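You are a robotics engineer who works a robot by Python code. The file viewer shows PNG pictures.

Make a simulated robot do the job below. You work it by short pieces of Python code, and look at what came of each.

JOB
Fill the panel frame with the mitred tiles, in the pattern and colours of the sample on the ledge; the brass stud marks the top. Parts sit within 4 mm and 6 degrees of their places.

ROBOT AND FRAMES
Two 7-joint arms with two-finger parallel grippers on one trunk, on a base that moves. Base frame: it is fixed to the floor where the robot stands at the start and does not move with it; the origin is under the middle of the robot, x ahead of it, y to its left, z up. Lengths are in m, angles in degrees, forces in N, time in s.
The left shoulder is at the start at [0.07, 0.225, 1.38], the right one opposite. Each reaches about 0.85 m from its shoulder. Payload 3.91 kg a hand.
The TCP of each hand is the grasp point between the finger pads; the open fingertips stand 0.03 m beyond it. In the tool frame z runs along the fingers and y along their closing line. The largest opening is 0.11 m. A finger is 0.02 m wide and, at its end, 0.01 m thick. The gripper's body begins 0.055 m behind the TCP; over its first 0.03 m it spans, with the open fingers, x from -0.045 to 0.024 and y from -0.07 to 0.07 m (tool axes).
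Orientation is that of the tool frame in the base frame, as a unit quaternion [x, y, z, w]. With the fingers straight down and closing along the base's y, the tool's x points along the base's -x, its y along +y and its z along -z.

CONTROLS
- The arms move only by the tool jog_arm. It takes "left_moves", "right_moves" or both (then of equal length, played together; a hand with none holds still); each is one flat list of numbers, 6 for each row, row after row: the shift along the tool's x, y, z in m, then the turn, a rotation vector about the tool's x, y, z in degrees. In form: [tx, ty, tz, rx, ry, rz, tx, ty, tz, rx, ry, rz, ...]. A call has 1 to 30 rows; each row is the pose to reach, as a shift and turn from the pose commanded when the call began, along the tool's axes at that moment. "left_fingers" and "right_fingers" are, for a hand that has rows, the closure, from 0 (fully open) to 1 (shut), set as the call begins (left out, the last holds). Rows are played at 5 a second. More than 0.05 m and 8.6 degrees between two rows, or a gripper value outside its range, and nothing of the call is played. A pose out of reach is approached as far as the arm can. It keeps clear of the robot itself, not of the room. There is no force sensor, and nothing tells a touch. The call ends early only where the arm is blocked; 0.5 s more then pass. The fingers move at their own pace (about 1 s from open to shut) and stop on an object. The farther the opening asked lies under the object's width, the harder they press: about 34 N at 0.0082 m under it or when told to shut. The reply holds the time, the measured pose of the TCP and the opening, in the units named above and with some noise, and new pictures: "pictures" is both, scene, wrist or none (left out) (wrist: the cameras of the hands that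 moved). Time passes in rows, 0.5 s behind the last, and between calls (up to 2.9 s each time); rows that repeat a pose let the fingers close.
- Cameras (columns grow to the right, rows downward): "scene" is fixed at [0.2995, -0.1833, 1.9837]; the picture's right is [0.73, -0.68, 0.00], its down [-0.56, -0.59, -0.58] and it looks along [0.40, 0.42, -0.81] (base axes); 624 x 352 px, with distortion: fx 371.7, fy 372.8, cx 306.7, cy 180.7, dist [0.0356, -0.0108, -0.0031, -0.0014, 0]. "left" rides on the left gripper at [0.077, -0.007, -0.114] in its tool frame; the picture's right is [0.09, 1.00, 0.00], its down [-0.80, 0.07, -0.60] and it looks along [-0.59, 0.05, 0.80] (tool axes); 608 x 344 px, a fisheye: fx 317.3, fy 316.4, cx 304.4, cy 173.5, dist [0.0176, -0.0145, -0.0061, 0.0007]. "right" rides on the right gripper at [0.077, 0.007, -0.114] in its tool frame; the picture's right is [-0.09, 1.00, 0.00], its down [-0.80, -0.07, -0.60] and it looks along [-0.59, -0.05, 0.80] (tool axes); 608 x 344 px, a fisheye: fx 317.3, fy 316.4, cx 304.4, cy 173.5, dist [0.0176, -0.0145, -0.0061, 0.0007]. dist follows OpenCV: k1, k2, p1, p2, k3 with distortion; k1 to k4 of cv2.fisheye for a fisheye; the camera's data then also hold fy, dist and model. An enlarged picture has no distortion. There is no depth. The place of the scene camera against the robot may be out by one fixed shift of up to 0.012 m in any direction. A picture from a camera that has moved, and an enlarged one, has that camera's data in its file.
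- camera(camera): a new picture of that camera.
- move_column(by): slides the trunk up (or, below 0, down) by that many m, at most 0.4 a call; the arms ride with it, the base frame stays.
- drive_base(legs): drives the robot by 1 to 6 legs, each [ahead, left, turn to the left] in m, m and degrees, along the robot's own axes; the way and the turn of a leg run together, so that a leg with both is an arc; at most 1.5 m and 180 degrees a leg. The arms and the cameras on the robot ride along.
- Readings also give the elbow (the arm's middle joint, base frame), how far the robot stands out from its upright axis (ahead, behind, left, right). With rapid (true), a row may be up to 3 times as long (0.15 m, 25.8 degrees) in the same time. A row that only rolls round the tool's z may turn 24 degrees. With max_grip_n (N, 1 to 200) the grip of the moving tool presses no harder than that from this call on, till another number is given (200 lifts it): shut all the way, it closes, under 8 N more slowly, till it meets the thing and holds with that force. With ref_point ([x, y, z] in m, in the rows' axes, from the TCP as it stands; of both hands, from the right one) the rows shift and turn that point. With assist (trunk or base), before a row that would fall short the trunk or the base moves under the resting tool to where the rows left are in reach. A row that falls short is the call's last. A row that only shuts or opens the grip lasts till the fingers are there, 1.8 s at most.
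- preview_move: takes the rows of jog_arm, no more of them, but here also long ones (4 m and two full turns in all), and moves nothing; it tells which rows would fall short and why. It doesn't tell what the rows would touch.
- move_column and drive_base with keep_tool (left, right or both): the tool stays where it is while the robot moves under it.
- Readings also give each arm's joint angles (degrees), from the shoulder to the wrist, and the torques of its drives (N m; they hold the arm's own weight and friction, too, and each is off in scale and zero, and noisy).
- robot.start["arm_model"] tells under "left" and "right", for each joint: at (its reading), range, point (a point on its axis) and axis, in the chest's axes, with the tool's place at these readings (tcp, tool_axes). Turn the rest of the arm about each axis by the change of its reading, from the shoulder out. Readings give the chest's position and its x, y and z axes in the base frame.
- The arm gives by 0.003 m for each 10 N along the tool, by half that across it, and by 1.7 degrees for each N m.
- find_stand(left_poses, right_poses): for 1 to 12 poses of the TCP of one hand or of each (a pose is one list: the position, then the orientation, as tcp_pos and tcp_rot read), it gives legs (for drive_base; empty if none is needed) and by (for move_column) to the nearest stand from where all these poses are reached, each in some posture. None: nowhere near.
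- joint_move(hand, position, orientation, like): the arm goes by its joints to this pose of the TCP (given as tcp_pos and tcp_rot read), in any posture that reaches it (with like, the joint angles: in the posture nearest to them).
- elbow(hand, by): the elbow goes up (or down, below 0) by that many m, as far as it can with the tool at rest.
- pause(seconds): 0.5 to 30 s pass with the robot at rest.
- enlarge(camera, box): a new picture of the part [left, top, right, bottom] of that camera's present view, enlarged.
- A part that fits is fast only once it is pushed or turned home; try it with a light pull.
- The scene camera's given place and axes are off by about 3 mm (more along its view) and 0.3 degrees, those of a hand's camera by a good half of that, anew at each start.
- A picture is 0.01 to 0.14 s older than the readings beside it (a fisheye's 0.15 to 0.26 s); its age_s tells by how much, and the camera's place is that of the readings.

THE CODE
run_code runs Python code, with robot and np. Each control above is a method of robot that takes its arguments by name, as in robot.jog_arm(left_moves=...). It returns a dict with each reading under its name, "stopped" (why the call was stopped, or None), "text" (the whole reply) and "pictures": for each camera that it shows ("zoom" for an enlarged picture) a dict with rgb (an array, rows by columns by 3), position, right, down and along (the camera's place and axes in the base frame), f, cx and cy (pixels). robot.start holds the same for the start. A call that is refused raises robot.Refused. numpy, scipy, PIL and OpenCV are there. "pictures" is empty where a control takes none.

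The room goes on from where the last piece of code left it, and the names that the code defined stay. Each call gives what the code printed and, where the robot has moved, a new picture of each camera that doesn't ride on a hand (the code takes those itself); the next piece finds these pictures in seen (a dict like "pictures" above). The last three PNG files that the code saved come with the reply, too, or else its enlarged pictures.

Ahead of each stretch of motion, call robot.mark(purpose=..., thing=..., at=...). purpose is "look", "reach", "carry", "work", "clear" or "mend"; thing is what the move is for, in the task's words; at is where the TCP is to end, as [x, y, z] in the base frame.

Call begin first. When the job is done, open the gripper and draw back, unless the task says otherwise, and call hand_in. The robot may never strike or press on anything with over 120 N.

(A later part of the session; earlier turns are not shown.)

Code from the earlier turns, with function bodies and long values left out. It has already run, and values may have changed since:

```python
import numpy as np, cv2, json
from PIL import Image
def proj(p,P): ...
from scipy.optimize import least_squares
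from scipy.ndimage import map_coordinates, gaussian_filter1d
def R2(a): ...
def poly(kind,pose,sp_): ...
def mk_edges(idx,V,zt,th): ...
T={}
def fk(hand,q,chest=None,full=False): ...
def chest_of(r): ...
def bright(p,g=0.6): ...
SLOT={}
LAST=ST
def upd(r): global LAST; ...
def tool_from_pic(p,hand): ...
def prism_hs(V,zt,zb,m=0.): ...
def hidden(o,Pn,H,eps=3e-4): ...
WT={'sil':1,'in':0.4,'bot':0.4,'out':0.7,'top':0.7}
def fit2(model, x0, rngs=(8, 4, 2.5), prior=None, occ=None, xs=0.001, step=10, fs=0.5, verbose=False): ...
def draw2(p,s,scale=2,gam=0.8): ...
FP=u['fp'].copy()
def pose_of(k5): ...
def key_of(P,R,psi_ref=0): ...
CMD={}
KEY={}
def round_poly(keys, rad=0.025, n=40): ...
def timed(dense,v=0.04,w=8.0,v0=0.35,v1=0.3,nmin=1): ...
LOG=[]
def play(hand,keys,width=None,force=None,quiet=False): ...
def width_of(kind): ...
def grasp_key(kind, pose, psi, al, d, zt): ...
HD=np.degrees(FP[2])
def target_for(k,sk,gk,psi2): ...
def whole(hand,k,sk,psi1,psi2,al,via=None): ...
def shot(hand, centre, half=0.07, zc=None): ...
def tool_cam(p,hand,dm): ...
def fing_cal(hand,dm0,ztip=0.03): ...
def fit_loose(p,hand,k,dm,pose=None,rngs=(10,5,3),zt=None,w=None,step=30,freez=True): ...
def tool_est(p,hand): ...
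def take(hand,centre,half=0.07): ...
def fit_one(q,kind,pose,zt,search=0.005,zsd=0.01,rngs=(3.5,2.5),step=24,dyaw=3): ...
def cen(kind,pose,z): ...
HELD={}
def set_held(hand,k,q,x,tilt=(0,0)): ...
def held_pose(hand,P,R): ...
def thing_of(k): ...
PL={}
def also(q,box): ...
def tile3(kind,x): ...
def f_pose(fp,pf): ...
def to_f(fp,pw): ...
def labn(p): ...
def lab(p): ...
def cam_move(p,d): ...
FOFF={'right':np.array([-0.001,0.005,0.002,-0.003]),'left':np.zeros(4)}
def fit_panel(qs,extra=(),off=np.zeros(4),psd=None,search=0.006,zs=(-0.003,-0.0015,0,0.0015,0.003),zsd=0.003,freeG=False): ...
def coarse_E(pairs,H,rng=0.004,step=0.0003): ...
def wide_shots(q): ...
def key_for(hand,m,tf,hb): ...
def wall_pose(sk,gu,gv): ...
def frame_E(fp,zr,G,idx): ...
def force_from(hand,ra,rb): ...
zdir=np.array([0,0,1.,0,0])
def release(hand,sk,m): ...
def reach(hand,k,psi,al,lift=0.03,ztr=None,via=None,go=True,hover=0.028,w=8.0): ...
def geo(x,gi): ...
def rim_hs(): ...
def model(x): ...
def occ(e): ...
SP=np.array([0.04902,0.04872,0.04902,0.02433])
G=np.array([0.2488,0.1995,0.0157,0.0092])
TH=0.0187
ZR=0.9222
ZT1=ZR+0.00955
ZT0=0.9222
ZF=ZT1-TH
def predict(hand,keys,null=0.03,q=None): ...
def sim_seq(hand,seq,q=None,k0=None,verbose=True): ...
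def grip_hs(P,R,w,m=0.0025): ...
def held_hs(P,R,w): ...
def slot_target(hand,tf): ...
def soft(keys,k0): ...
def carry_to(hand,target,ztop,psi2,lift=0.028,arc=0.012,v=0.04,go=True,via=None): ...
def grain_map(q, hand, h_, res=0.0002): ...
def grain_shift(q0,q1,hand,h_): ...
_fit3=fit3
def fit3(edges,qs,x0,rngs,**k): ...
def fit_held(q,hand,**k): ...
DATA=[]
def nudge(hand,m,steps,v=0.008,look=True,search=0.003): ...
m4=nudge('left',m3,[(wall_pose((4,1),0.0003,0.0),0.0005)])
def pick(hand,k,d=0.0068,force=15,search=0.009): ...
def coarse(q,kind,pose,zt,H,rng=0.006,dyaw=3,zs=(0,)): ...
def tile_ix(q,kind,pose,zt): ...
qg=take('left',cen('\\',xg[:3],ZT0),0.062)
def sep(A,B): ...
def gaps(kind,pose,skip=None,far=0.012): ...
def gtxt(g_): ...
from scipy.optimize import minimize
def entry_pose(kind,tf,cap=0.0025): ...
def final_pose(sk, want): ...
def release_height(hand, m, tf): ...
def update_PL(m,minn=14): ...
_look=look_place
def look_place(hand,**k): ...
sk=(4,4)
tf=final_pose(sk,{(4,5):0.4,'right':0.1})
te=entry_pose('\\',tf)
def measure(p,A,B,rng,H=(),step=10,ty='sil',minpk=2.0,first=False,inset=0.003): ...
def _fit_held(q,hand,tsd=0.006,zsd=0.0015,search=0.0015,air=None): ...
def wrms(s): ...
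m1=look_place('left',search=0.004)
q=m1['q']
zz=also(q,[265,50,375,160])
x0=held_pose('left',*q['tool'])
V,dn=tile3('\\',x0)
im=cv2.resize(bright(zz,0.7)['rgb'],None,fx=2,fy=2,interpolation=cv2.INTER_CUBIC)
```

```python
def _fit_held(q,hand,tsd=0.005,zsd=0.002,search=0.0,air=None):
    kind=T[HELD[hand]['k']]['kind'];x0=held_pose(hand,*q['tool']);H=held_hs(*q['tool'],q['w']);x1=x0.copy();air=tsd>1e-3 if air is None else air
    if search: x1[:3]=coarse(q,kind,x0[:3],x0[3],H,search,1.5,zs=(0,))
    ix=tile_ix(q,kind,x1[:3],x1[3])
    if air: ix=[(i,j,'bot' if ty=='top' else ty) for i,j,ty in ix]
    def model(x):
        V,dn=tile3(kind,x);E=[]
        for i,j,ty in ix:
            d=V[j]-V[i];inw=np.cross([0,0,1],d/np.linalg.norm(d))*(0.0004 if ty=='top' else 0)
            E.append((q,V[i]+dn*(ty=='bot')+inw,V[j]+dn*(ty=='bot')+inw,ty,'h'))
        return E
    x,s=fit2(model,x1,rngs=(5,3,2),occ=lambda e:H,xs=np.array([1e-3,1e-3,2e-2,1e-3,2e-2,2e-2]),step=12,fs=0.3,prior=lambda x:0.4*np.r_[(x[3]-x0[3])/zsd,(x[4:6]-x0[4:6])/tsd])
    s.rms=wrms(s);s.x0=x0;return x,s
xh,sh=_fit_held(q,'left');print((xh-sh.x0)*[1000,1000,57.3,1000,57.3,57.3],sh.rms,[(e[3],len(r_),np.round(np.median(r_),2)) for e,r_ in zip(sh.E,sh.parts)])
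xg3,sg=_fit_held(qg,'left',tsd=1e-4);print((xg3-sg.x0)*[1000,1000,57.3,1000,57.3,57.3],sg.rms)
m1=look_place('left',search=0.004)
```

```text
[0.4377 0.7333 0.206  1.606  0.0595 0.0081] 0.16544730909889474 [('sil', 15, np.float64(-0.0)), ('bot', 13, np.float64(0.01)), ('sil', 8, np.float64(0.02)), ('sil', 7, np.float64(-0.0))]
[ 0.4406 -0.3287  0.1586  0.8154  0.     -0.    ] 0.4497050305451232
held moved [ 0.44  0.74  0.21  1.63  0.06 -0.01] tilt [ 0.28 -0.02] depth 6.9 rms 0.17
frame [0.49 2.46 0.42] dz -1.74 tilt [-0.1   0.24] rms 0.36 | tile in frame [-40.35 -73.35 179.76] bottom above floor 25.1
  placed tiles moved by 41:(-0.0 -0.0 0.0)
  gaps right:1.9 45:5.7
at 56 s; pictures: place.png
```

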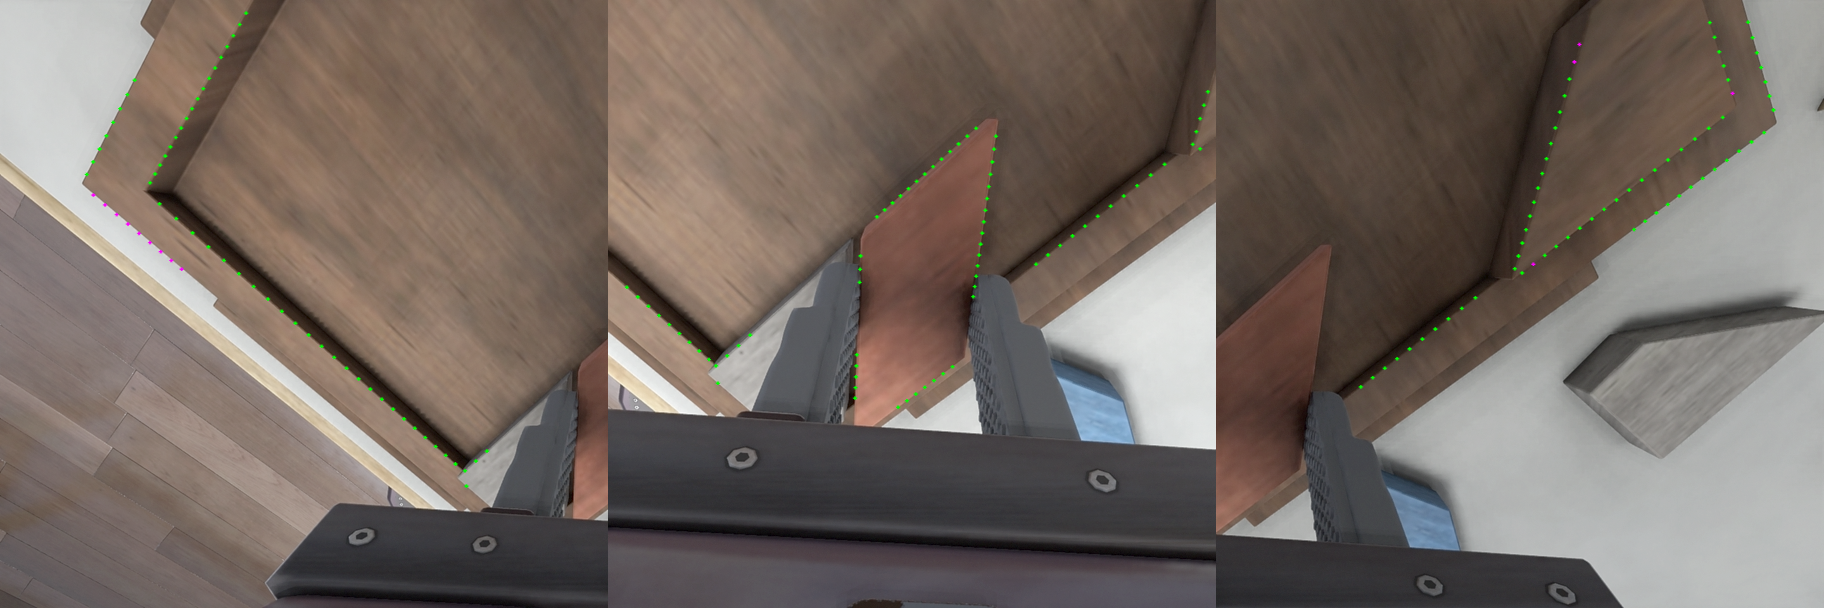

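```python
def keep_held(hand,m):
    q0=HELD[hand].get('q');k_=HELD[hand]['k']
    if not k_.startswith('brown'): set_held(hand,k_,m['q'],m['xh'],m['xh'][4:6]);HELD[hand]['q']=m['q']
keep_held('left',m1)
m2=nudge('left',m1,[(te,0.021),(te,0.012)])
print(release_height('left',m2,tf))
```

```text
t 56.9 left rows 4 err mm [ 0.9 -0.4 -0.1] deg [-0.02 -0.09] w 0.034 q [92.6, 29.6, -111.5, 93.4, -72.9, -8.4, 19.4] clear [0.103 0.281 0.085] chest z 1.3237
held moved [-0.01  0.03 -0.    0.04  0.04 -0.01] tilt [0.26 0.16] depth 7.0 rms 0.34
frame [1.08 0.86 0.22] dz -4.42 tilt [-0.07  0.1 ] rms 0.42 | tile in frame [ -44.73  -71.19 -179.76] bottom above floor 14.7
  placed tiles moved by 41:(1.3 0.0 -0.1)
  gaps right:3.8 45:1.3
  commanded [ -4.27   0.62 -13.06] missed by [-0.11  1.55  2.71  0.25] F [ 0.1  0.3 -0.4]
0.00795978772031225
at 57 s; pictures: scene, place.png
```

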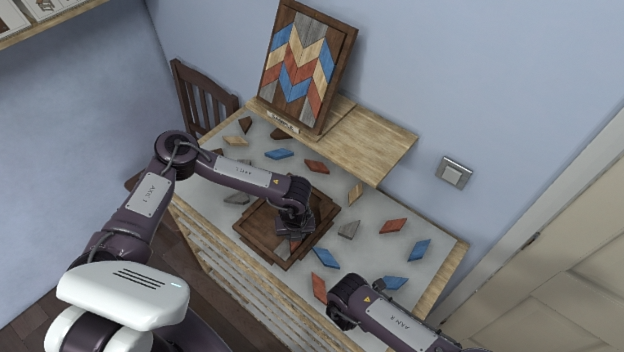

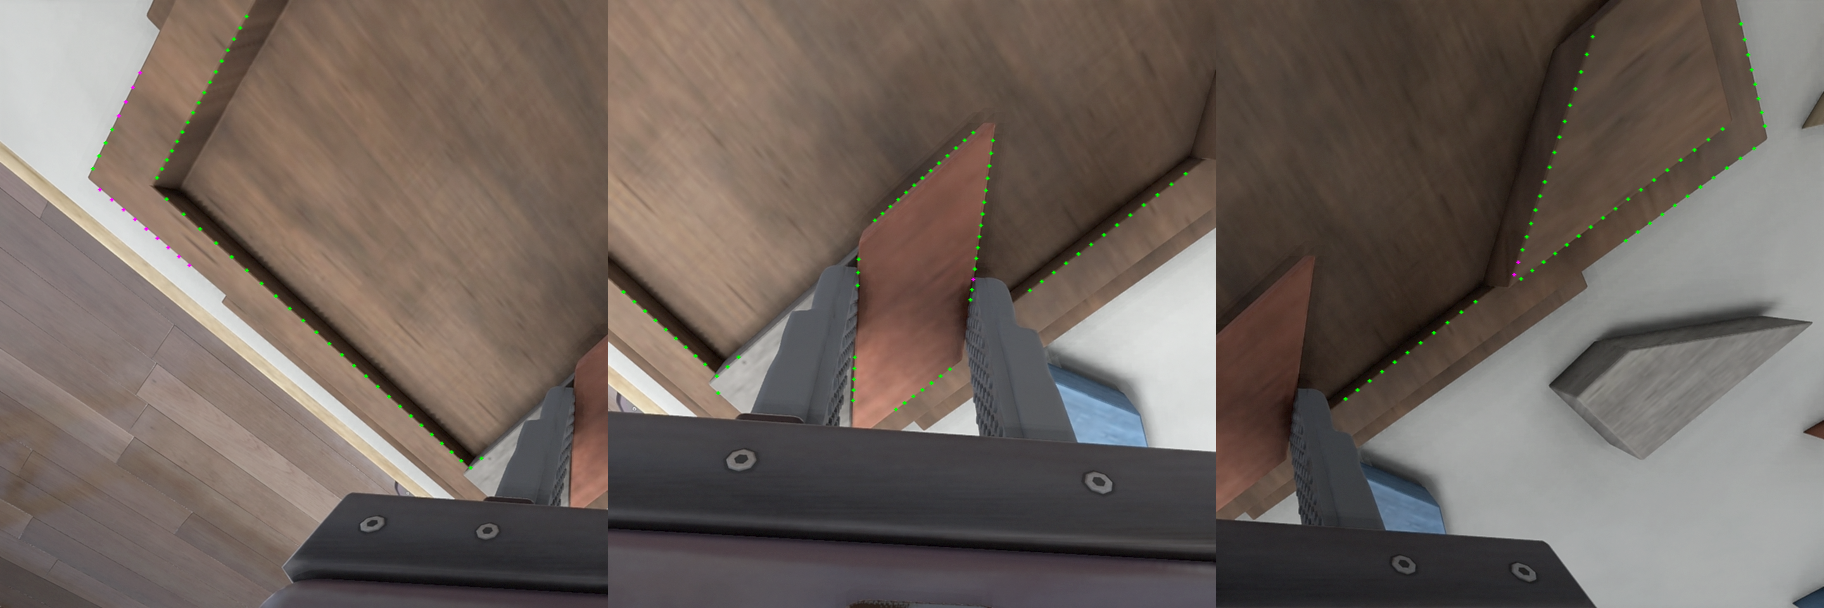

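```python
def pic_err(q): return ((key_of(*tool_from_pic(q['raw'],q['hand']),q['cmd'][3])-q['cmd'])*[1000,1000,1000,1,1]).round(2),((key_of(*q['read'],q['cmd'][3])-q['cmd'])*[1000,1000,1000,1,1]).round(2)
PLs=dict(PL);PL.clear()
for m in(m1,m2):
    ex=[prism_hs(poly('\\',m['xh'][:3],SP),m['xh'][3],m['xh'][3]-TH,0.0012)]+[prism_hs(poly(t['kind'],f_pose(m['xp'][:3],t['pose']),SP),ZT1+m['xp'][3],ZF,0.001) for t in PLs.values()]
    xp,s=fit_panel(m['qs'],ex,off=np.r_[m['xp'][:3]-FP,m['xp'][3]],search=0)
    print(*pic_err(m['q']),'| frame',((xp[:3]-FP)*[1000,1000,57.3]).round(2),(xp[3]*1000).round(2),np.degrees(xp[4:6]).round(2),[(e[4],np.round(np.median(r_),2)) for e,r_ in zip(s.E,s.parts) if len(r_)])
PL.update(PLs)
for h_,k_,r in LOG[-2:]: print(r['t'],r[h_+'_joint angles'],r[h_+'_joint torques'],r['chest position'],(fk(h_,r[h_+'_joint angles'],chest_of(r))[0]-pose_of(k_)[0])*1000)
r=upd(robot.pause(seconds=0.5));PL[(4,1)]['pose']=m1['sp'].pl[(4,1)].copy()
m2b=look_place('left',search=0.003);print(*pic_err(m2b['q']))
```

```text
[ 0.77 -1.23 -1.4  -0.07 -0.06] [-0.91  0.76  0.18 -0.02  0.01] | frame [0.41 2.46 0.41] -1.74 [-0.08  0.19] [('F0i0', np.float64(0.02)), ('F1i0', np.float64(0.1)), ('F0i0', np.float64(0.08)), ('F0o0', np.float64(0.89)), ('F3i0', np.float64(-0.14)), ('F3o0', np.float64(-0.6)), ('F1i0', np.float64(-0.05)), ('F1o0', np.float64(0.18)), ('F2o0', np.float64(-0.08))]
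[-0.58 -1.97 -0.44  0.03 -0.06] [ 0.94 -0.38 -0.06 -0.02 -0.09] | frame [1.07 0.86 0.22] -4.42 [-0.07  0.09] [('F0i0', np.float64(0.04)), ('F1i0', np.float64(0.09)), ('F0i0', np.float64(0.07)), ('F0o0', np.float64(0.85)), ('F3i0', np.float64(-0.18)), ('F3o0', np.float64(-0.79)), ('F1i0', np.float64(-0.04)), ('F1o0', np.float64(0.17)), ('F2o0', np.float64(-0.07))]
56.0 [94.1, 29.7, -111.0, 93.5, -73.9, -7.3, 18.9] [19.03, 2.66, 8.12, 0.81, -0.11, -0.27, -0.1] [0.1623, 0.0205, 1.3237] [-2.5833 -1.4046  2.3256]
56.9 [92.6, 29.6, -111.5, 93.4, -72.9, -8.4, 19.4] [19.35, 2.48, 8.19, 1.27, -0.05, -0.26, 0.0] [0.1624, 0.0205, 1.3237] [-3.1385 -2.0983  1.9705]
held moved [ 0.01  0.    0.03 -0.01  0.04 -0.03] tilt [0.21 0.2 ] depth 6.9 rms 0.31
frame [-0.56  0.73  0.22] dz -3.01 tilt [-0.01  0.03] rms 0.35 | tile in frame [ -43.08  -71.31 -179.73] bottom above floor 13.3
  placed tiles moved by 41:(-0.0 0.1 -0.1)
  gaps right:3.7 45:2.6
[-0.72 -1.85 -0.16  0.03 -0.04] [ 0.74 -0.18  0.24 -0.02 -0.09]
at 57 s; pictures: scene, place.png
```

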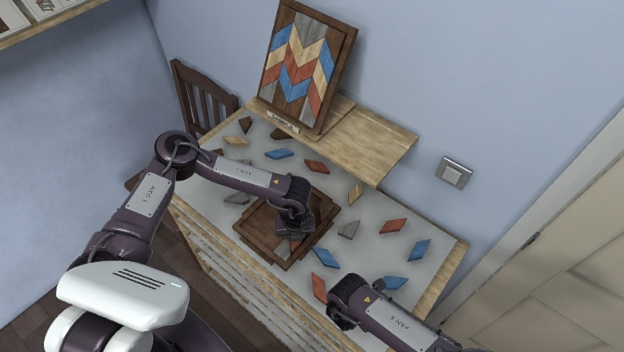

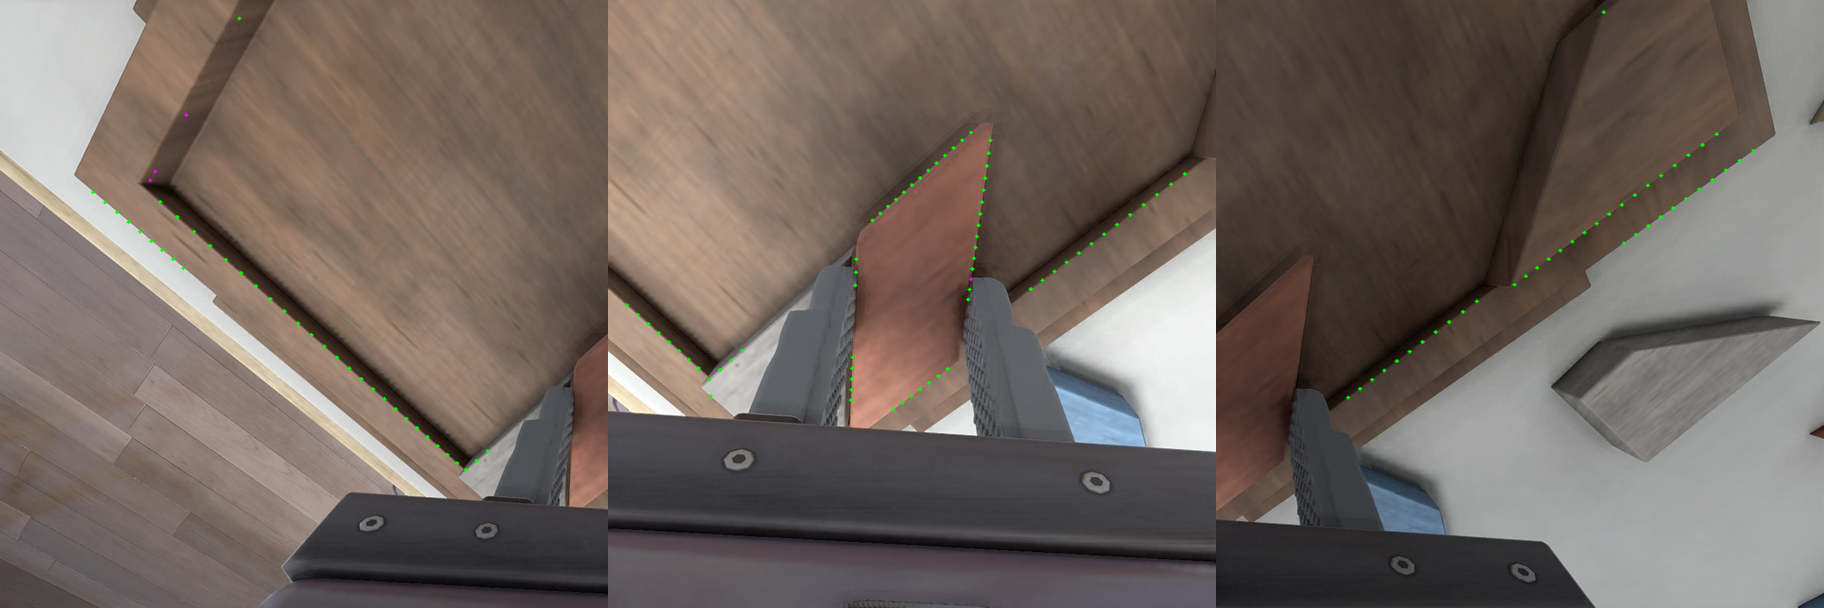

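```python
def settle(s=0.5): upd(robot.pause(seconds=s))
def look_place(hand,show=True,search=0.004,zs=(-0.003,-0.0015,0,0.0015,0.003),upd_=True):
    kind=T[HELD[hand]['k']]['kind'];hp=held_pose(hand,*CMD[hand])
    q=take(hand,cen(kind,hp[:3],hp[3]),0.075);qs=[q]+wide_shots(q)
    xh,sh=fit_held(q,hand)
    ex=[prism_hs(poly(kind,xh[:3],SP),xh[3],xh[3]-TH,0.0012)]
    xp,sp_=fit_panel(qs,ex,off=FOFF[hand],search=search,zs=zs)
    rel=to_f(xp[:3],xh[:3]);hb=xh[3]-TH-(ZF+xp[3]);npt=sum(map(len,sp_.parts))
    print('held moved',np.round((xh-sh.x0)*[1000,1000,57.3,1000,57.3,57.3],2),'tilt',np.round(np.degrees(xh[4:6]-xp[4:6]),2),'depth %.1f'%((xh[3]-q['key'][2])*1000),'rms %.2f'%sh.rms)
    print('frame',np.round((xp[:3]-FP)*[1000,1000,57.3],2),'dz %.2f'%(xp[3]*1000),'tilt',np.round(np.degrees(xp[4:6]),2),'rms %.2f n %d'%(wrms(sp_),npt),'| tile in frame',np.round(rel*[1000,1000,57.3],2),'bottom %.1f'%(hb*1000))
    FOFF[hand]=np.r_[xp[:3]-FP,xp[3]]
    im=draw2(q,sp_,1,0.7);im2=draw2(q,sh,1,0.7);mk=(im2!=cv2.resize(bright(q,0.7)['rgb'],None,fx=1,fy=1)).any(2);im[mk]=im2[mk]
    Image.fromarray(np.hstack([draw2(qs[1],sp_,1,0.7),im,draw2(qs[2],sp_,1,0.7)])).save('place.png')
    m=dict(q=q,qs=qs,xh=xh,xp=xp,sp=sp_,sh=sh,rel=rel,hb=hb,kind=kind,depth=xh[3]-q['key'][2])
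    if upd_: update_PL(m)
    print('  gaps',gtxt(gaps(kind,rel)));return m
def update_PL(m,minn=14):
    out=[]
    for sk,p_ in m['sp'].pl.items():
        good=[e for e,mm in zip(m['sp'].E,m['sp'].M) if e[4]==sk and mm is not None and mm[:,5].sum()>3]
        dirs=[np.arctan2(*(e[2]-e[1])[1::-1]) for e in good]
        if len(good)>=2 and max(abs(np.sin(a-b)) for a in dirs for b in dirs)>0.5 and m['sp'].n[sk]>=minn:
            d_=(p_-PL[sk]['pose'])*[1000,1000,57.3]
            if np.abs(d_[:2]).max()>0.25 or abs(d_[2])>0.25: out.append('%d%d:(%.1f %.1f %.1f)'%(*sk,*d_))
            PL[sk]['pose']+=(p_-PL[sk]['pose'])*(0.8 if PL[sk]['sd']>0.00031 else 0.5);PL[sk]['sd']=0.0003
    if out: print('  placed tiles differ by',*out)
def nudge(hand,m,steps,v=0.008,look=True,search=0.003):
    k0=KEY[hand].copy();ks_=[k0]+[key_for(hand,m,tf,hb) for tf,hb in steps]
    keys=timed(round_poly(ks_,rad=0.002),v=v,v0=0.6,v1=0.3);q0=LAST[hand+'_joint angles'];r0=LAST
    play(hand,keys)
    if not look: return
    settle();m2=look_place(hand,search=search);tf,hb=steps[-1]
    e=np.r_[(m2['rel'][:2]-tf[:2])*1000,(m2['hb']-hb)*1000,(np.degrees(m2['rel'][2]-tf[2])+90)%180-90]
    cm=np.r_[(tf[:2]-m['rel'][:2])*1000,(hb-m['hb'])*1000]
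    print('  commanded',cm.round(2),'missed by',e.round(2),'F',force_from(hand,r0,LAST)[0].round(1));DATA.append((hand,k0,keys,q0,cm,e))
    return m2
def soft(keys,k0): return keys
PL[(4,1)]['pose']=m1['sp'].pl[(4,1)].copy()
m2=look_place('left');print(release_height('left',m2,tf),PL[(4,1)]['pose'])
```

```text
held moved [ 0.01 -0.    0.03 -0.02  0.04 -0.02] tilt [0.28 0.07] depth 6.9 rms 0.31
frame [0.67 1.54 0.25] dz -1.31 tilt [-0.08  0.18] rms 0.37 n 159 | tile in frame [ -44.45  -71.92 -179.76] bottom 11.5
  gaps right:3.1 45:2.0
0.007908341078272207 [ 0.1119 -0.0749 -3.1384]
at 57 s; pictures: place.png
```

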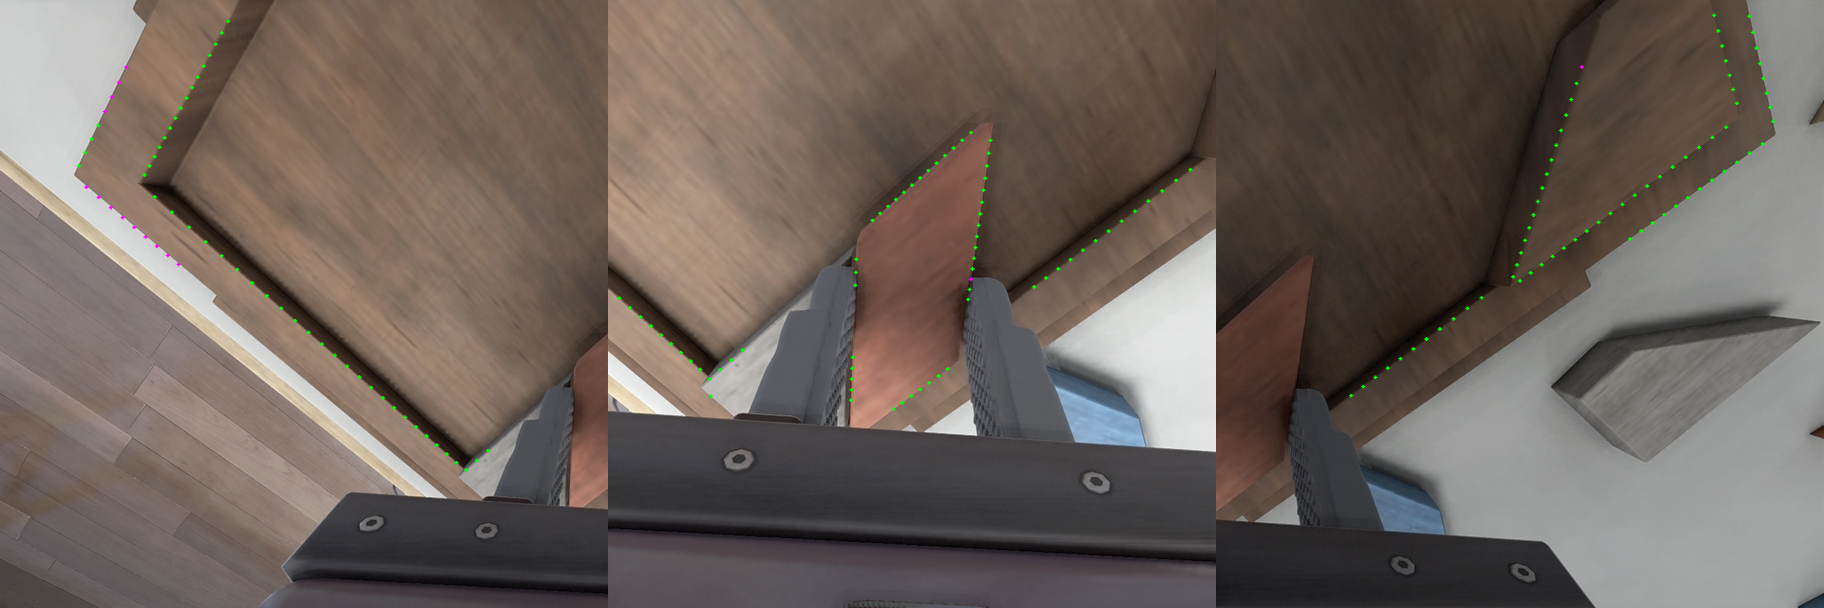

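```python
tf=final_pose((4,4),{(4,5):0.35,'right':0.2});hr=release_height('left',m2,tf)-0.0003
m3=nudge('left',m2,[(tf+[0.0015,0.001,0],hr),(tf,hr)])
```

```text
t 58.1 left rows 2 err mm [ 0.6 -0.6 -0.1] deg [-0.03 -0.14] w 0.034 q [92.2, 29.6, -111.7, 94.3, -72.6, -9.2, 19.9] clear [0.11  0.287 0.081] chest z 1.3237
held moved [-0.   -0.02  0.04 -0.1   0.05 -0.  ] tilt [0.28 0.14] depth 6.8 rms 0.32
frame [0.61 1.16 0.4 ] dz -0.95 tilt [-0.11  0.12] rms 0.39 n 158 | tile in frame [-50.03 -74.56 179.83] bottom 7.2
  gaps right:0.7 45:-0.2
  commanded [-5.5  -3.12 -3.94] missed by [-0.08  0.48 -0.44 -0.18] F [ 0.2  0.4 -0. ]
at 59 s; pictures: scene, place.png
```

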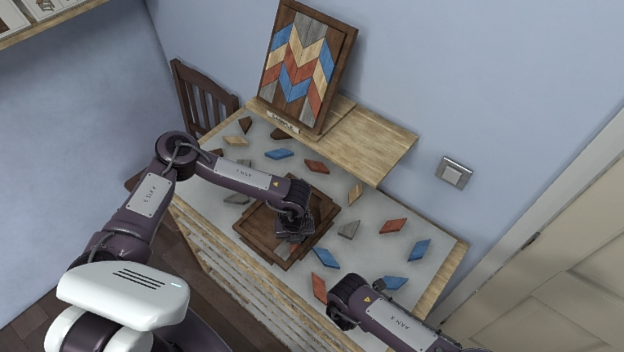

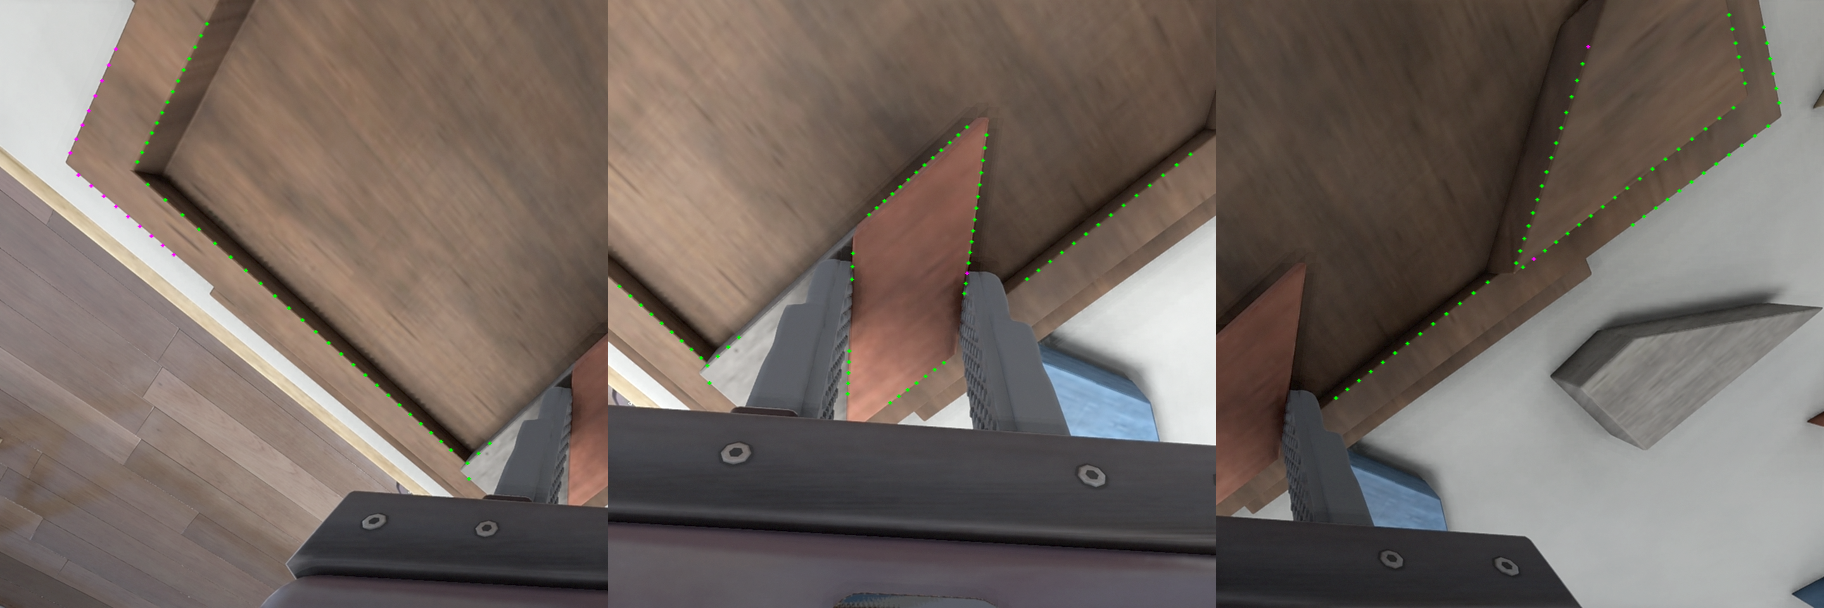

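```python
def look_panel(hand,centre=None,show=True):
    q=take(hand,KEY[hand][:3] if centre is None else centre,0.075);qs=[q]+wide_shots(q)
    xp,sp_=fit_panel(qs,[],off=FOFF[hand],search=0.003,zs=(-0.0015,0,0.0015));m=dict(q=q,qs=qs,xp=xp,sp=sp_)
    print('frame',np.round((xp[:3]-FP)*[1000,1000,57.3],2),'dz %.2f'%(xp[3]*1000),'rms %.2f'%wrms(sp_));update_PL(m)
    Image.fromarray(np.hstack([draw2(p_,sp_,1,0.7) for p_ in(qs[1],q,qs[2])])).save('place.png');return m
def report():
    for sk in sorted(PL):
        d_=(PL[sk]['pose']-SLOT[sk]['pose']);print(sk,PL[sk]['k'],'off %.1f %.1f mm %.1f deg'%(d_[0]*1000,d_[1]*1000,(np.degrees(d_[2])+90)%180-90),'|',gtxt(gaps(PL[sk]['kind'],PL[sk]['pose'],skip=sk,far=0.004)))
tf2=m3['rel']+[0,-0.0006,0]
nudge('left',m3,[(tf2,m3['hb'])],look=False)
m3['rel']=m3['rel']+[0,-0.0004,0]
release('left',(4,4),m3);PL[(4,4)]['sd']=0.001
settle();mp=look_panel('left');report()
```

```text
t 59.0 left rows 1 err mm [ 1.  -0.3 -0. ] deg [-0.02 -0.09] w 0.034 q [92.1, 29.5, -111.6, 94.2, -72.6, -9.1, 19.9] clear [0.109 0.286 0.081] chest z 1.3237
t 60.5 left rows 1 err mm [-0.3  0.  -0.1] deg [-0.06 -0.31] w 0.0423 q [92.1, 29.4, -111.6, 94.0, -72.7, -8.9, 19.8] clear [0.11  0.287 0.081] chest z 1.3237
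frame [0.32 1.27 0.35] dz -1.19 rms 0.51
(4, 1) brownH off 0.5 -0.3 mm 0.2 deg | far:0.2 right:0.2
(4, 4) red4 off -0.3 -0.4 mm -0.2 deg | right:0.3 45:0.1
(4, 5) greyF off 0.0 -0.5 mm 0.0 deg | near:0.7 right:0.2 44:0.1
at 61 s; pictures: scene, place.png
```

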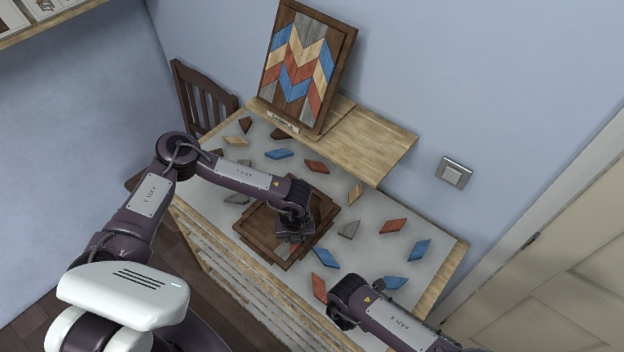

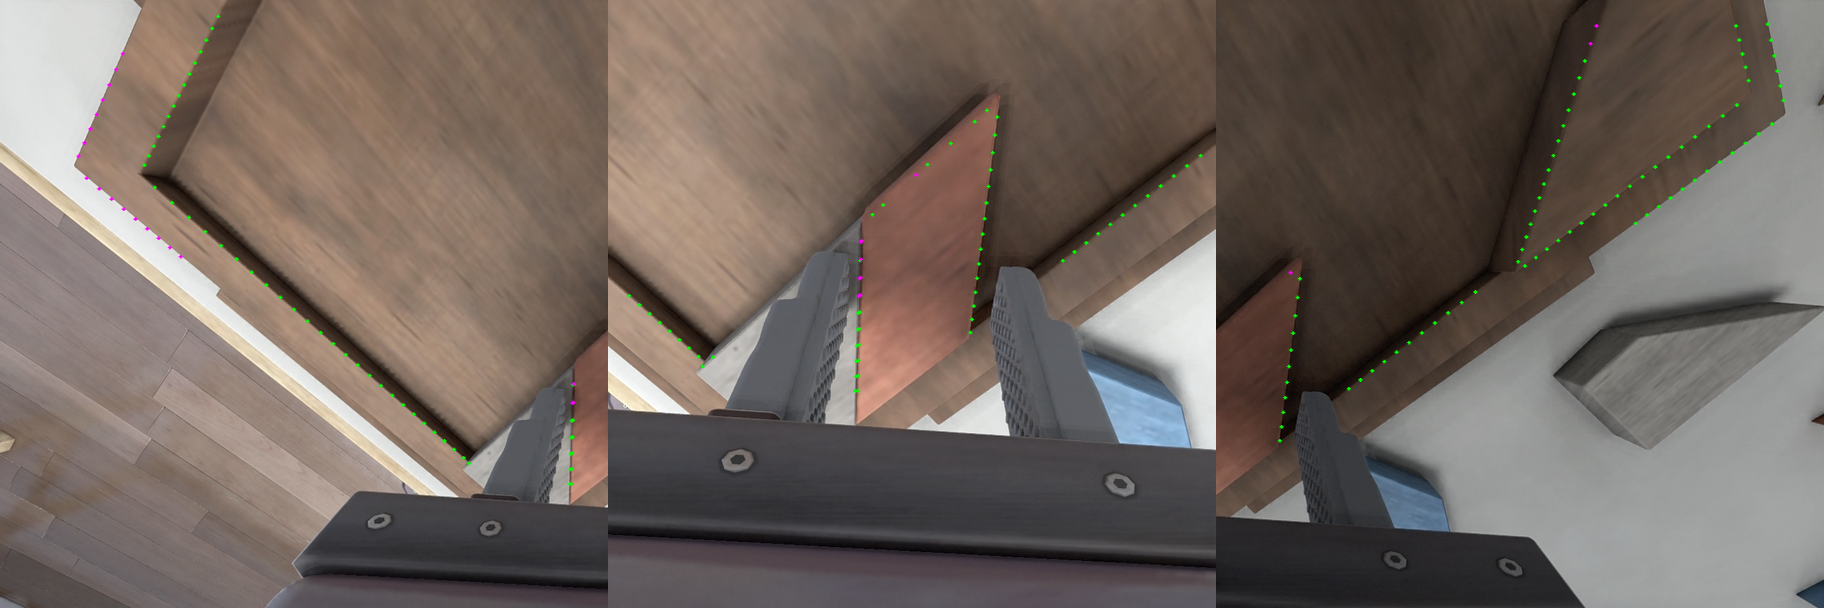

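```python
sim_seq('left',[('greyD',(3,1),-16,0,38)])
T['greyD']['pose'][:2]+=[0,0.002]
reach('left','greyD',-16,38)
def fit_one(q,kind,pose,zt,search=0.005,zsd=0.01,rngs=(3.5,2.5),step=24,dyaw=3):
    H=grip_hs(*q['tool'],q['w'],0.002);pose=np.array(pose)
    if search: pose=coarse(q,kind,pose,zt,H,search,dyaw)
    ix=tile_ix(q,kind,pose,zt)
    def model(x):
        E=[]
        for A,B,ty in mk_edges(ix,poly(kind,x[:3],SP),x[3],TH):
            inw=np.cross([0,0,1],(B-A)/np.linalg.norm(B-A))*(0.0004 if ty=='top' else 0);E.append((q,A+inw,B+inw,ty,'t'))
        return E
    x,s=fit2(model,np.r_[pose,zt],rngs=rngs,occ=lambda e:H,xs=np.array([1e-3,1e-3,2e-2,1e-3]),step=step,prior=lambda x:np.array([0.4*(x[3]-zt)/zsd]))
    s.rms=wrms(s);return x,s
def pick(hand,k,d=0.0062,force=15,search=0.009,wait=True,go=True):
    kind=T[k]['kind']
    if wait: settle()
    q=take(hand,cen(kind,T[k]['pose'],ZT0),0.07);xx,s=fit_one(q,kind,T[k]['pose'],ZT0-0.0015,search=search,zsd=0.004,step=16,rngs=(5,3,2))
    print('tile off',np.round((xx-np.r_[T[k]['pose'],ZT0])*[1000,1000,57.3,1000],2),'rms %.2f'%s.rms,'n',sum(map(len,s.parts)))
    im1=draw2(q,s,1,0.7);Image.fromarray(im1).save('pick.png');T[k]['seen']=xx;T[k]['q']=q
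    if s.rms>0.6 or abs(xx[3]-ZT0+0.0015)>0.0045: raise RuntimeError('doubtful fit')
    if go: grab(hand,k,d,force,im1)
def grab(hand,k,d=0.0062,force=15,im1=None):
    kind=T[k]['kind'];xx=T[k]['seen'];q=T[k]['q']
    gk=grasp_key(kind,xx[:3],q['key'][3],KEY[hand][4],d,xx[3]);gk[3]+=(q['cmd']-q['key'])[3]
    robot.mark(purpose='reach',thing=thing_of(k),at=[float(c_) for c_ in pose_of(gk)[0]])
    play(hand,timed(round_poly([KEY[hand],gk+0.014*zdir,gk],rad=0.006),v=0.016,v1=0.2))
    play(hand,[gk],width=0,force=force)
    qg=take(hand,cen(kind,xx[:3],ZT0),0.062);set_held(hand,k,qg,xx)
    xg,s=_fit_held(qg,hand,tsd=1e-4,search=0.003)
    print('gripped: shift',np.round((xg[:4]-xx)*[1000,1000,57.3,1000],2),'depth %.1f'%((xg[3]-gk[2])*1000),'rms %.2f'%s.rms)
    im2=draw2(qg,s,1,0.7);Image.fromarray(im2 if im1 is None else np.hstack([im1,im2])).save('pick.png')
    if abs(LAST[hand+'_grip_width']-width_of(kind))>0.003: raise RuntimeError('grip width wrong')
    set_held(hand,k,qg,xg);HELD[hand]['q']=qg
pick('right','cream2',wait=False,d=0.0066)
```

```text
greyD   (3, 1) a38 ok 1 mg 13 clr 0.027 [  93.   84. -128.  102.  -18.   -5.  -94.] [  84.   40. -110.   84.  -36.  -27.  -54.]
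reach greyD 12 rows; worst [8.892 0.085 0.287 0.076] every row is in reach end q [  99.   87. -127.  105.  -24.   -5.  -95.]
t 64.5 left rows 12 err mm [ 0.3 -0.6 -0.7] deg [ 0.31 -0.07] w 0.067 q [100.0, 87.7, -128.8, 105.5, -23.6, -5.4, -94.5] clear [0.142 0.339 0.076] chest z 1.3261
tile off [ 1.33  2.75 -0.04 -1.77] rms 0.11 n 50
t 65.8 right rows 4 err mm [-1.6 -2.1  0.7] deg [0.12 0.02] w 0.0517 q [93.6, 29.5, -123.9, 113.9, -59.7, -39.7, 1.2] clear [0.211 0.363 0.055] chest z 1.3261
t 67.5 right rows 1 err mm [-1.  -2.1  1.2] deg [0.12 0.16] w 0.0342 q [93.6, 29.6, -123.8, 114.0, -59.7, -39.8, 1.3] clear [0.211 0.363 0.055] chest z 1.3261
gripped: shift [ 0.05  0.44 -0.1  -0.49] depth 6.1 rms 0.20
at 68 s; pictures: scene, pick.png
```

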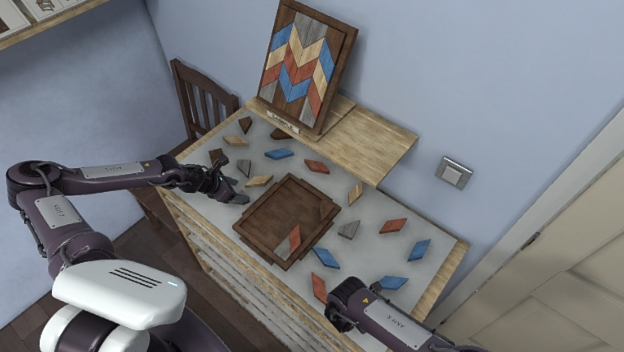

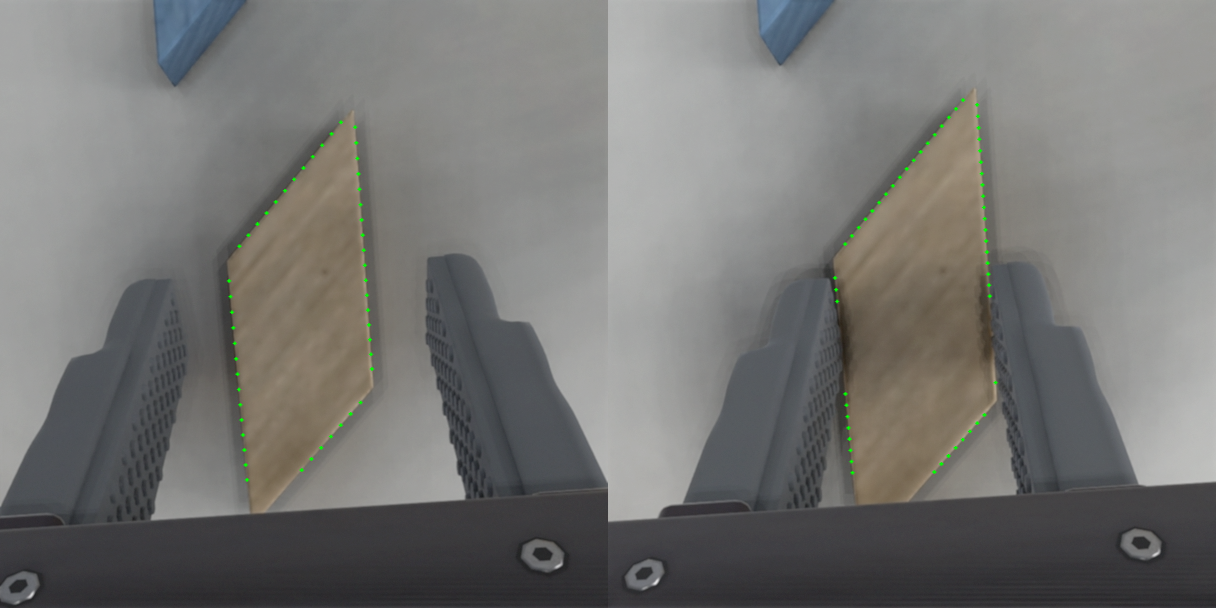

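```python
JOB={}
def over(hand,sk,want,psi2,via=None,lead=0.4,**kw):
    kind=SLOT[sk]['kind'];tf=final_pose(sk,want);te=entry_pose(kind,tf)
    print('final',(tf-SLOT[sk]['pose'])[:2]*1000,gtxt(gaps(kind,tf)),'| entry',(te-tf)[:2]*1000,gtxt(gaps(kind,te)))
    JOB.update(hand=hand,sk=sk,want=want)
    carry_to(hand,slot_target(hand,te+(te-tf)*lead),ZT1+FOFF[hand][3]*0.5+TH+0.0055,psi2+HD,via=via,**kw)
    settle();m=look_place(hand,search=0.008,zs=(-0.0045,-0.003,-0.0015,0,0.0015,0.003,0.0045));keep_held(hand,m);JOB['m']=m;return m
def insert(extra=0.5):
    hand,sk,want,m=JOB['hand'],JOB['sk'],JOB['want'],JOB['m'];kind=SLOT[sk]['kind']
    tf=final_pose(sk,want);te=entry_pose(kind,tf);tp=final_pose(sk,{k_:v+extra for k_,v in want.items()});hr=release_height(hand,m,tf)
    if min(gaps(kind,te).values())<0.0019: raise RuntimeError('tight: stage it')
    h2=min(hr+0.0005,0.007) if hr>0.003 else 0.005
    JOB['m']=m=nudge(hand,m,[(te,min(0.021,m['hb']-0.001)),(te,max(h2,hr)),(tp,max(hr,0.0018))]);return m
def finish(tol=0.00025,look=False,dz=0.0):
    hand,sk,want,m=JOB['hand'],JOB['sk'],JOB['want'],JOB['m'];tf=final_pose(sk,want);hr=release_height(hand,m,tf)+dz
    d_=tf[:2]-m['rel'][:2];da=(np.degrees(tf[2]-m['rel'][2])+90)%180-90
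    if np.linalg.norm(d_)>tol or abs(da)>0.25 or m['hb']-hr>0.0008:
        if look: m=nudge(hand,m,[(tf,hr)])
        else:
            nudge(hand,m,[(tf,hr)],look=False);m=dict(m);m['rel']=m['rel']+np.r_[d_,np.radians(da)]*0.8
    release(hand,sk,m);PL[sk]['sd']=0.0006
FOFF['right']=np.array([0.,0.003,0,-0.002])
m=over('right',(4,3),{(4,4):0.35,'right':0.2},45)
```

```text
final [-0.6531 -0.4871] right:0.2 44:0.4 | entry [5.3284 2.2971] right:2.5 44:2.5
carry 11 rows; worst [18.128  0.073  0.27   0.073] every row is in reach end q [  91.   -4. -116.   70.  -40.   -6.  -58.]
t 70.3 right rows 11 err mm [ 0.8 -1.7 -0.1] deg [-0.05 -0.25] w 0.0342 q [93.1, -3.8, -117.9, 72.5, -38.9, -5.8, -55.8] clear [0.077 0.269 0.089] chest z 1.3274
held moved [-0.08 -0.06  0.01  0.09  0.06  0.01] tilt [-0.51 -0.11] depth 6.2 rms 0.33
frame [1.27 2.12 0.33] dz -1.99 tilt [0.23 0.41] rms 0.67 n 154 | tile in frame [  5.18 -70.84 179.63] bottom 25.3
  gaps right:4.4 44:1.4
at 71 s; pictures: scene, place.png
```

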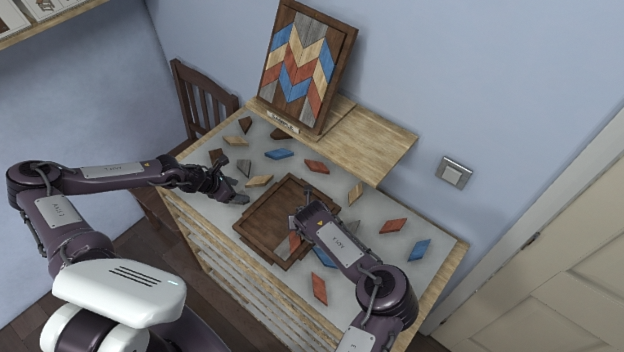

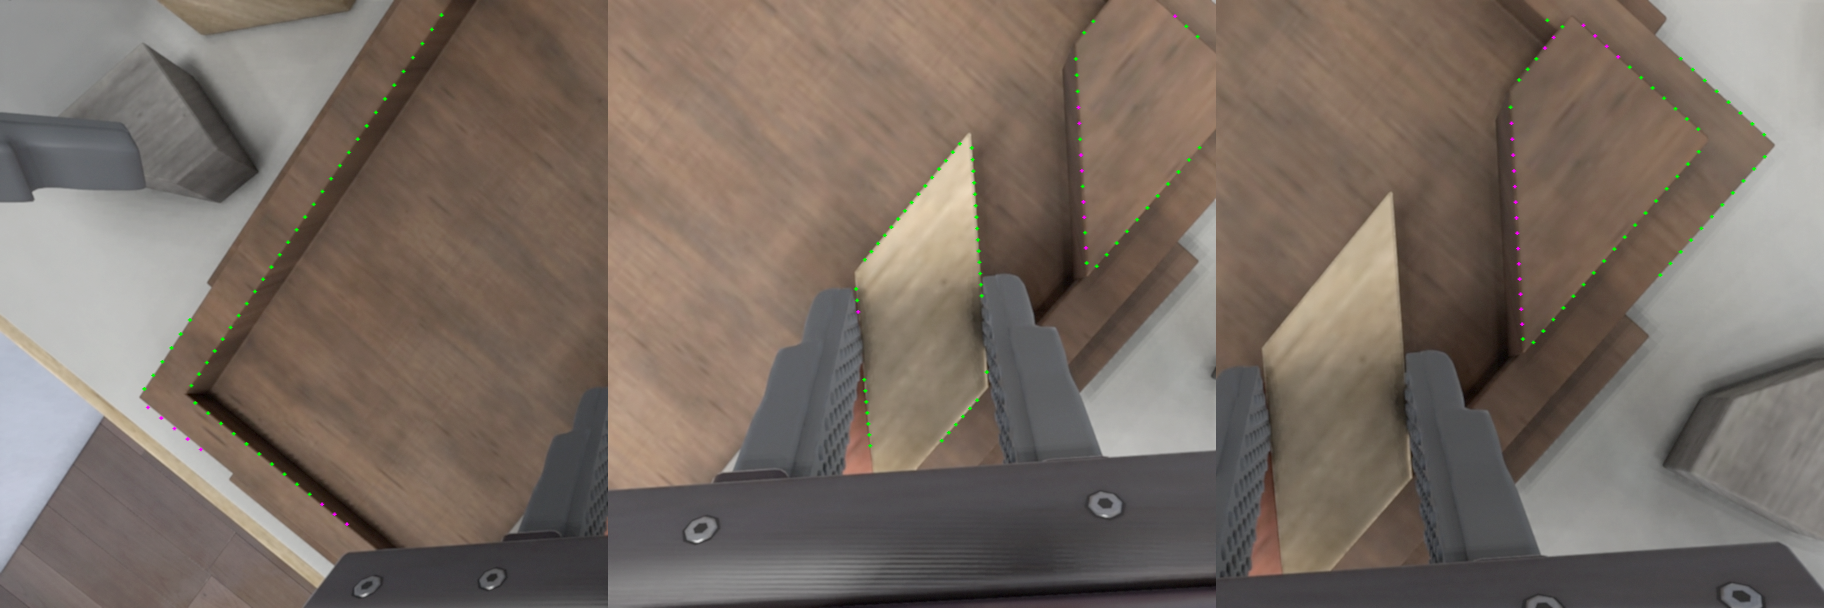

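```python
BEV=0.00045
def bevel(A,B,cam):
    # apparent inward shift of a bevelled top edge (face on the left of A->B)
    d=(B-A)/np.linalg.norm(B-A);inw=np.array([-d[1],d[0],0]);t=((cam-A)@inw)/(cam[2]-A[2])
    s_=BEV*min(t,1) if t>0 else min(0.00025,-t*0.002)
    return A+inw*s_,B+inw*s_
def fit3(edges,qs,x0,rngs,**k):
    cam=qs[0]['position'];E0=edges(np.array(x0));sh=[bevel(e[0],e[1],cam)[0]-e[0] for e in E0]
    return _fit3(lambda x:[(e[0]+d_,e[1]+d_,e[2],e[3]) for e,d_ in zip(edges(x),sh)],qs,x0,((1.2,3.5),(0.8,1.5),(0.5,0.6)),**k)
ex=[prism_hs(poly('\\',m['xh'][:3],SP),m['xh'][3],m['xh'][3]-TH,0.0012)]
for mm,nm in((m,'now'),(m3,'red'),(mp,'panel')):
    ex=[prism_hs(poly('\\',mm['xh'][:3],SP),mm['xh'][3],mm['xh'][3]-TH,0.0012)] if 'xh' in mm else []
    PLs=dict(PL)
    if nm=='red': del PL[(4,4)]
    xp,s=fit_panel(mm['qs'],ex,off=np.r_[mm['xp'][:3]-FP,mm['xp'][3]],search=0,freeG=True);PL.update(PLs)
    print(nm,((xp[:3]-mm['xp'][:3])*[1000,1000,57.3]).round(2),(xp[3]*1000).round(2),np.degrees(xp[4:6]).round(2),(xp[-3:]*1000).round(2),round(wrms(s),2),[(e[4],float(np.round(np.median(r_),1))) for e,r_ in zip(s.E,s.parts) if len(r_)>3])
```

```text
now [-0.61  0.68 -0.14] -1.93 [-0.06  0.21] [249.23 199.41  16.19] 0.44 [((4, 1), -0.0), ((4, 1), 0.1), ('F0i0', 0.1), ('F0o0', 0.9), ('F3i0', -0.0), ('F3o0', -0.7), ('F1o0', 0.1), ('F2o0', -0.1), ((4, 1), 0.1), ((4, 1), -0.4), ((4, 1), 0.5), ((4, 1), -0.0)]
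red [ 0.57 -0.23 -0.08] -0.97 [0.01 0.27] [248.95 198.55  16.22] 0.45 [('F0i0', 0.1), ('F1i0', 0.1), ((4, 5), -0.2), ('F0i0', 0.0), ('F0o0', 1.0), ('F3i0', -0.2), ('F3o0', -0.8), ('F1i0', -0.1), ('F1o0', 0.2), ('F2o0', -0.0), ((4, 1), 0.2), ((4, 1), 0.8), ((4, 1), 0.1)]
panel [ 0.57 -0.12 -0.07] -1.44 [0.08 0.24] [249.29 198.91  16.21] 0.49 [('F0i0', 0.0), ('F1i0', 0.3), ((4, 5), 0.0), ((4, 4), 0.1), ((4, 4), -0.2), ((4, 4), 0.1), ((4, 4), -0.1), ('F0i0', 0.0), ('F0o0', 0.9), ('F3i0', -0.2), ('F3o0', -0.9), ((4, 5), 0.5), ((4, 4), 0.1), ('F1i0', -0.1), ('F1o0', 0.3), ('F2o0', -0.0), ((4, 1), 0.2), ((4, 1), 0.7), ((4, 1), 0.0), ((4, 4), 0.2)]
at 71 s; pictures: none, as the robot has not moved
```

```python
import inspect
print(G)
JOB['m']=look_place('right');report()
tf=final_pose(JOB['sk'],JOB['want']);te=entry_pose('\\',tf);print((tf-SLOT[(4,3)]['pose'])*1000,(te-tf)*1000,gtxt(gaps('\\',te)),release_height('right',JOB['m'],tf))
```

```text
[0.2488 0.1995 0.0157 0.0092]
held moved [ 0.01 -0.    0.    0.03  0.04  0.03] tilt [-0.19  0.  ] depth 6.2 rms 0.33
frame [1.16 2.3  0.28] dz -1.47 tilt [-0.05  0.33] rms 0.52 n 154 | tile in frame [  5.34 -71.03 179.69] bottom 24.8
  gaps right:4.2 44:1.7
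(4, 1) brownH off 0.3 -0.2 mm 0.1 deg | far:0.4 right:0.4
(4, 4) red4 off -0.3 -0.4 mm -0.2 deg | right:0.3 45:0.1
(4, 5) greyF off 0.0 -0.5 mm 0.0 deg | near:0.7 right:0.2 44:0.1
[-0.6531 -0.4871  0.    ] [ 5.3284  2.2971 -0.3678] right:2.5 44:2.5 0.007359188524812543
at 71 s; pictures: place.png
```

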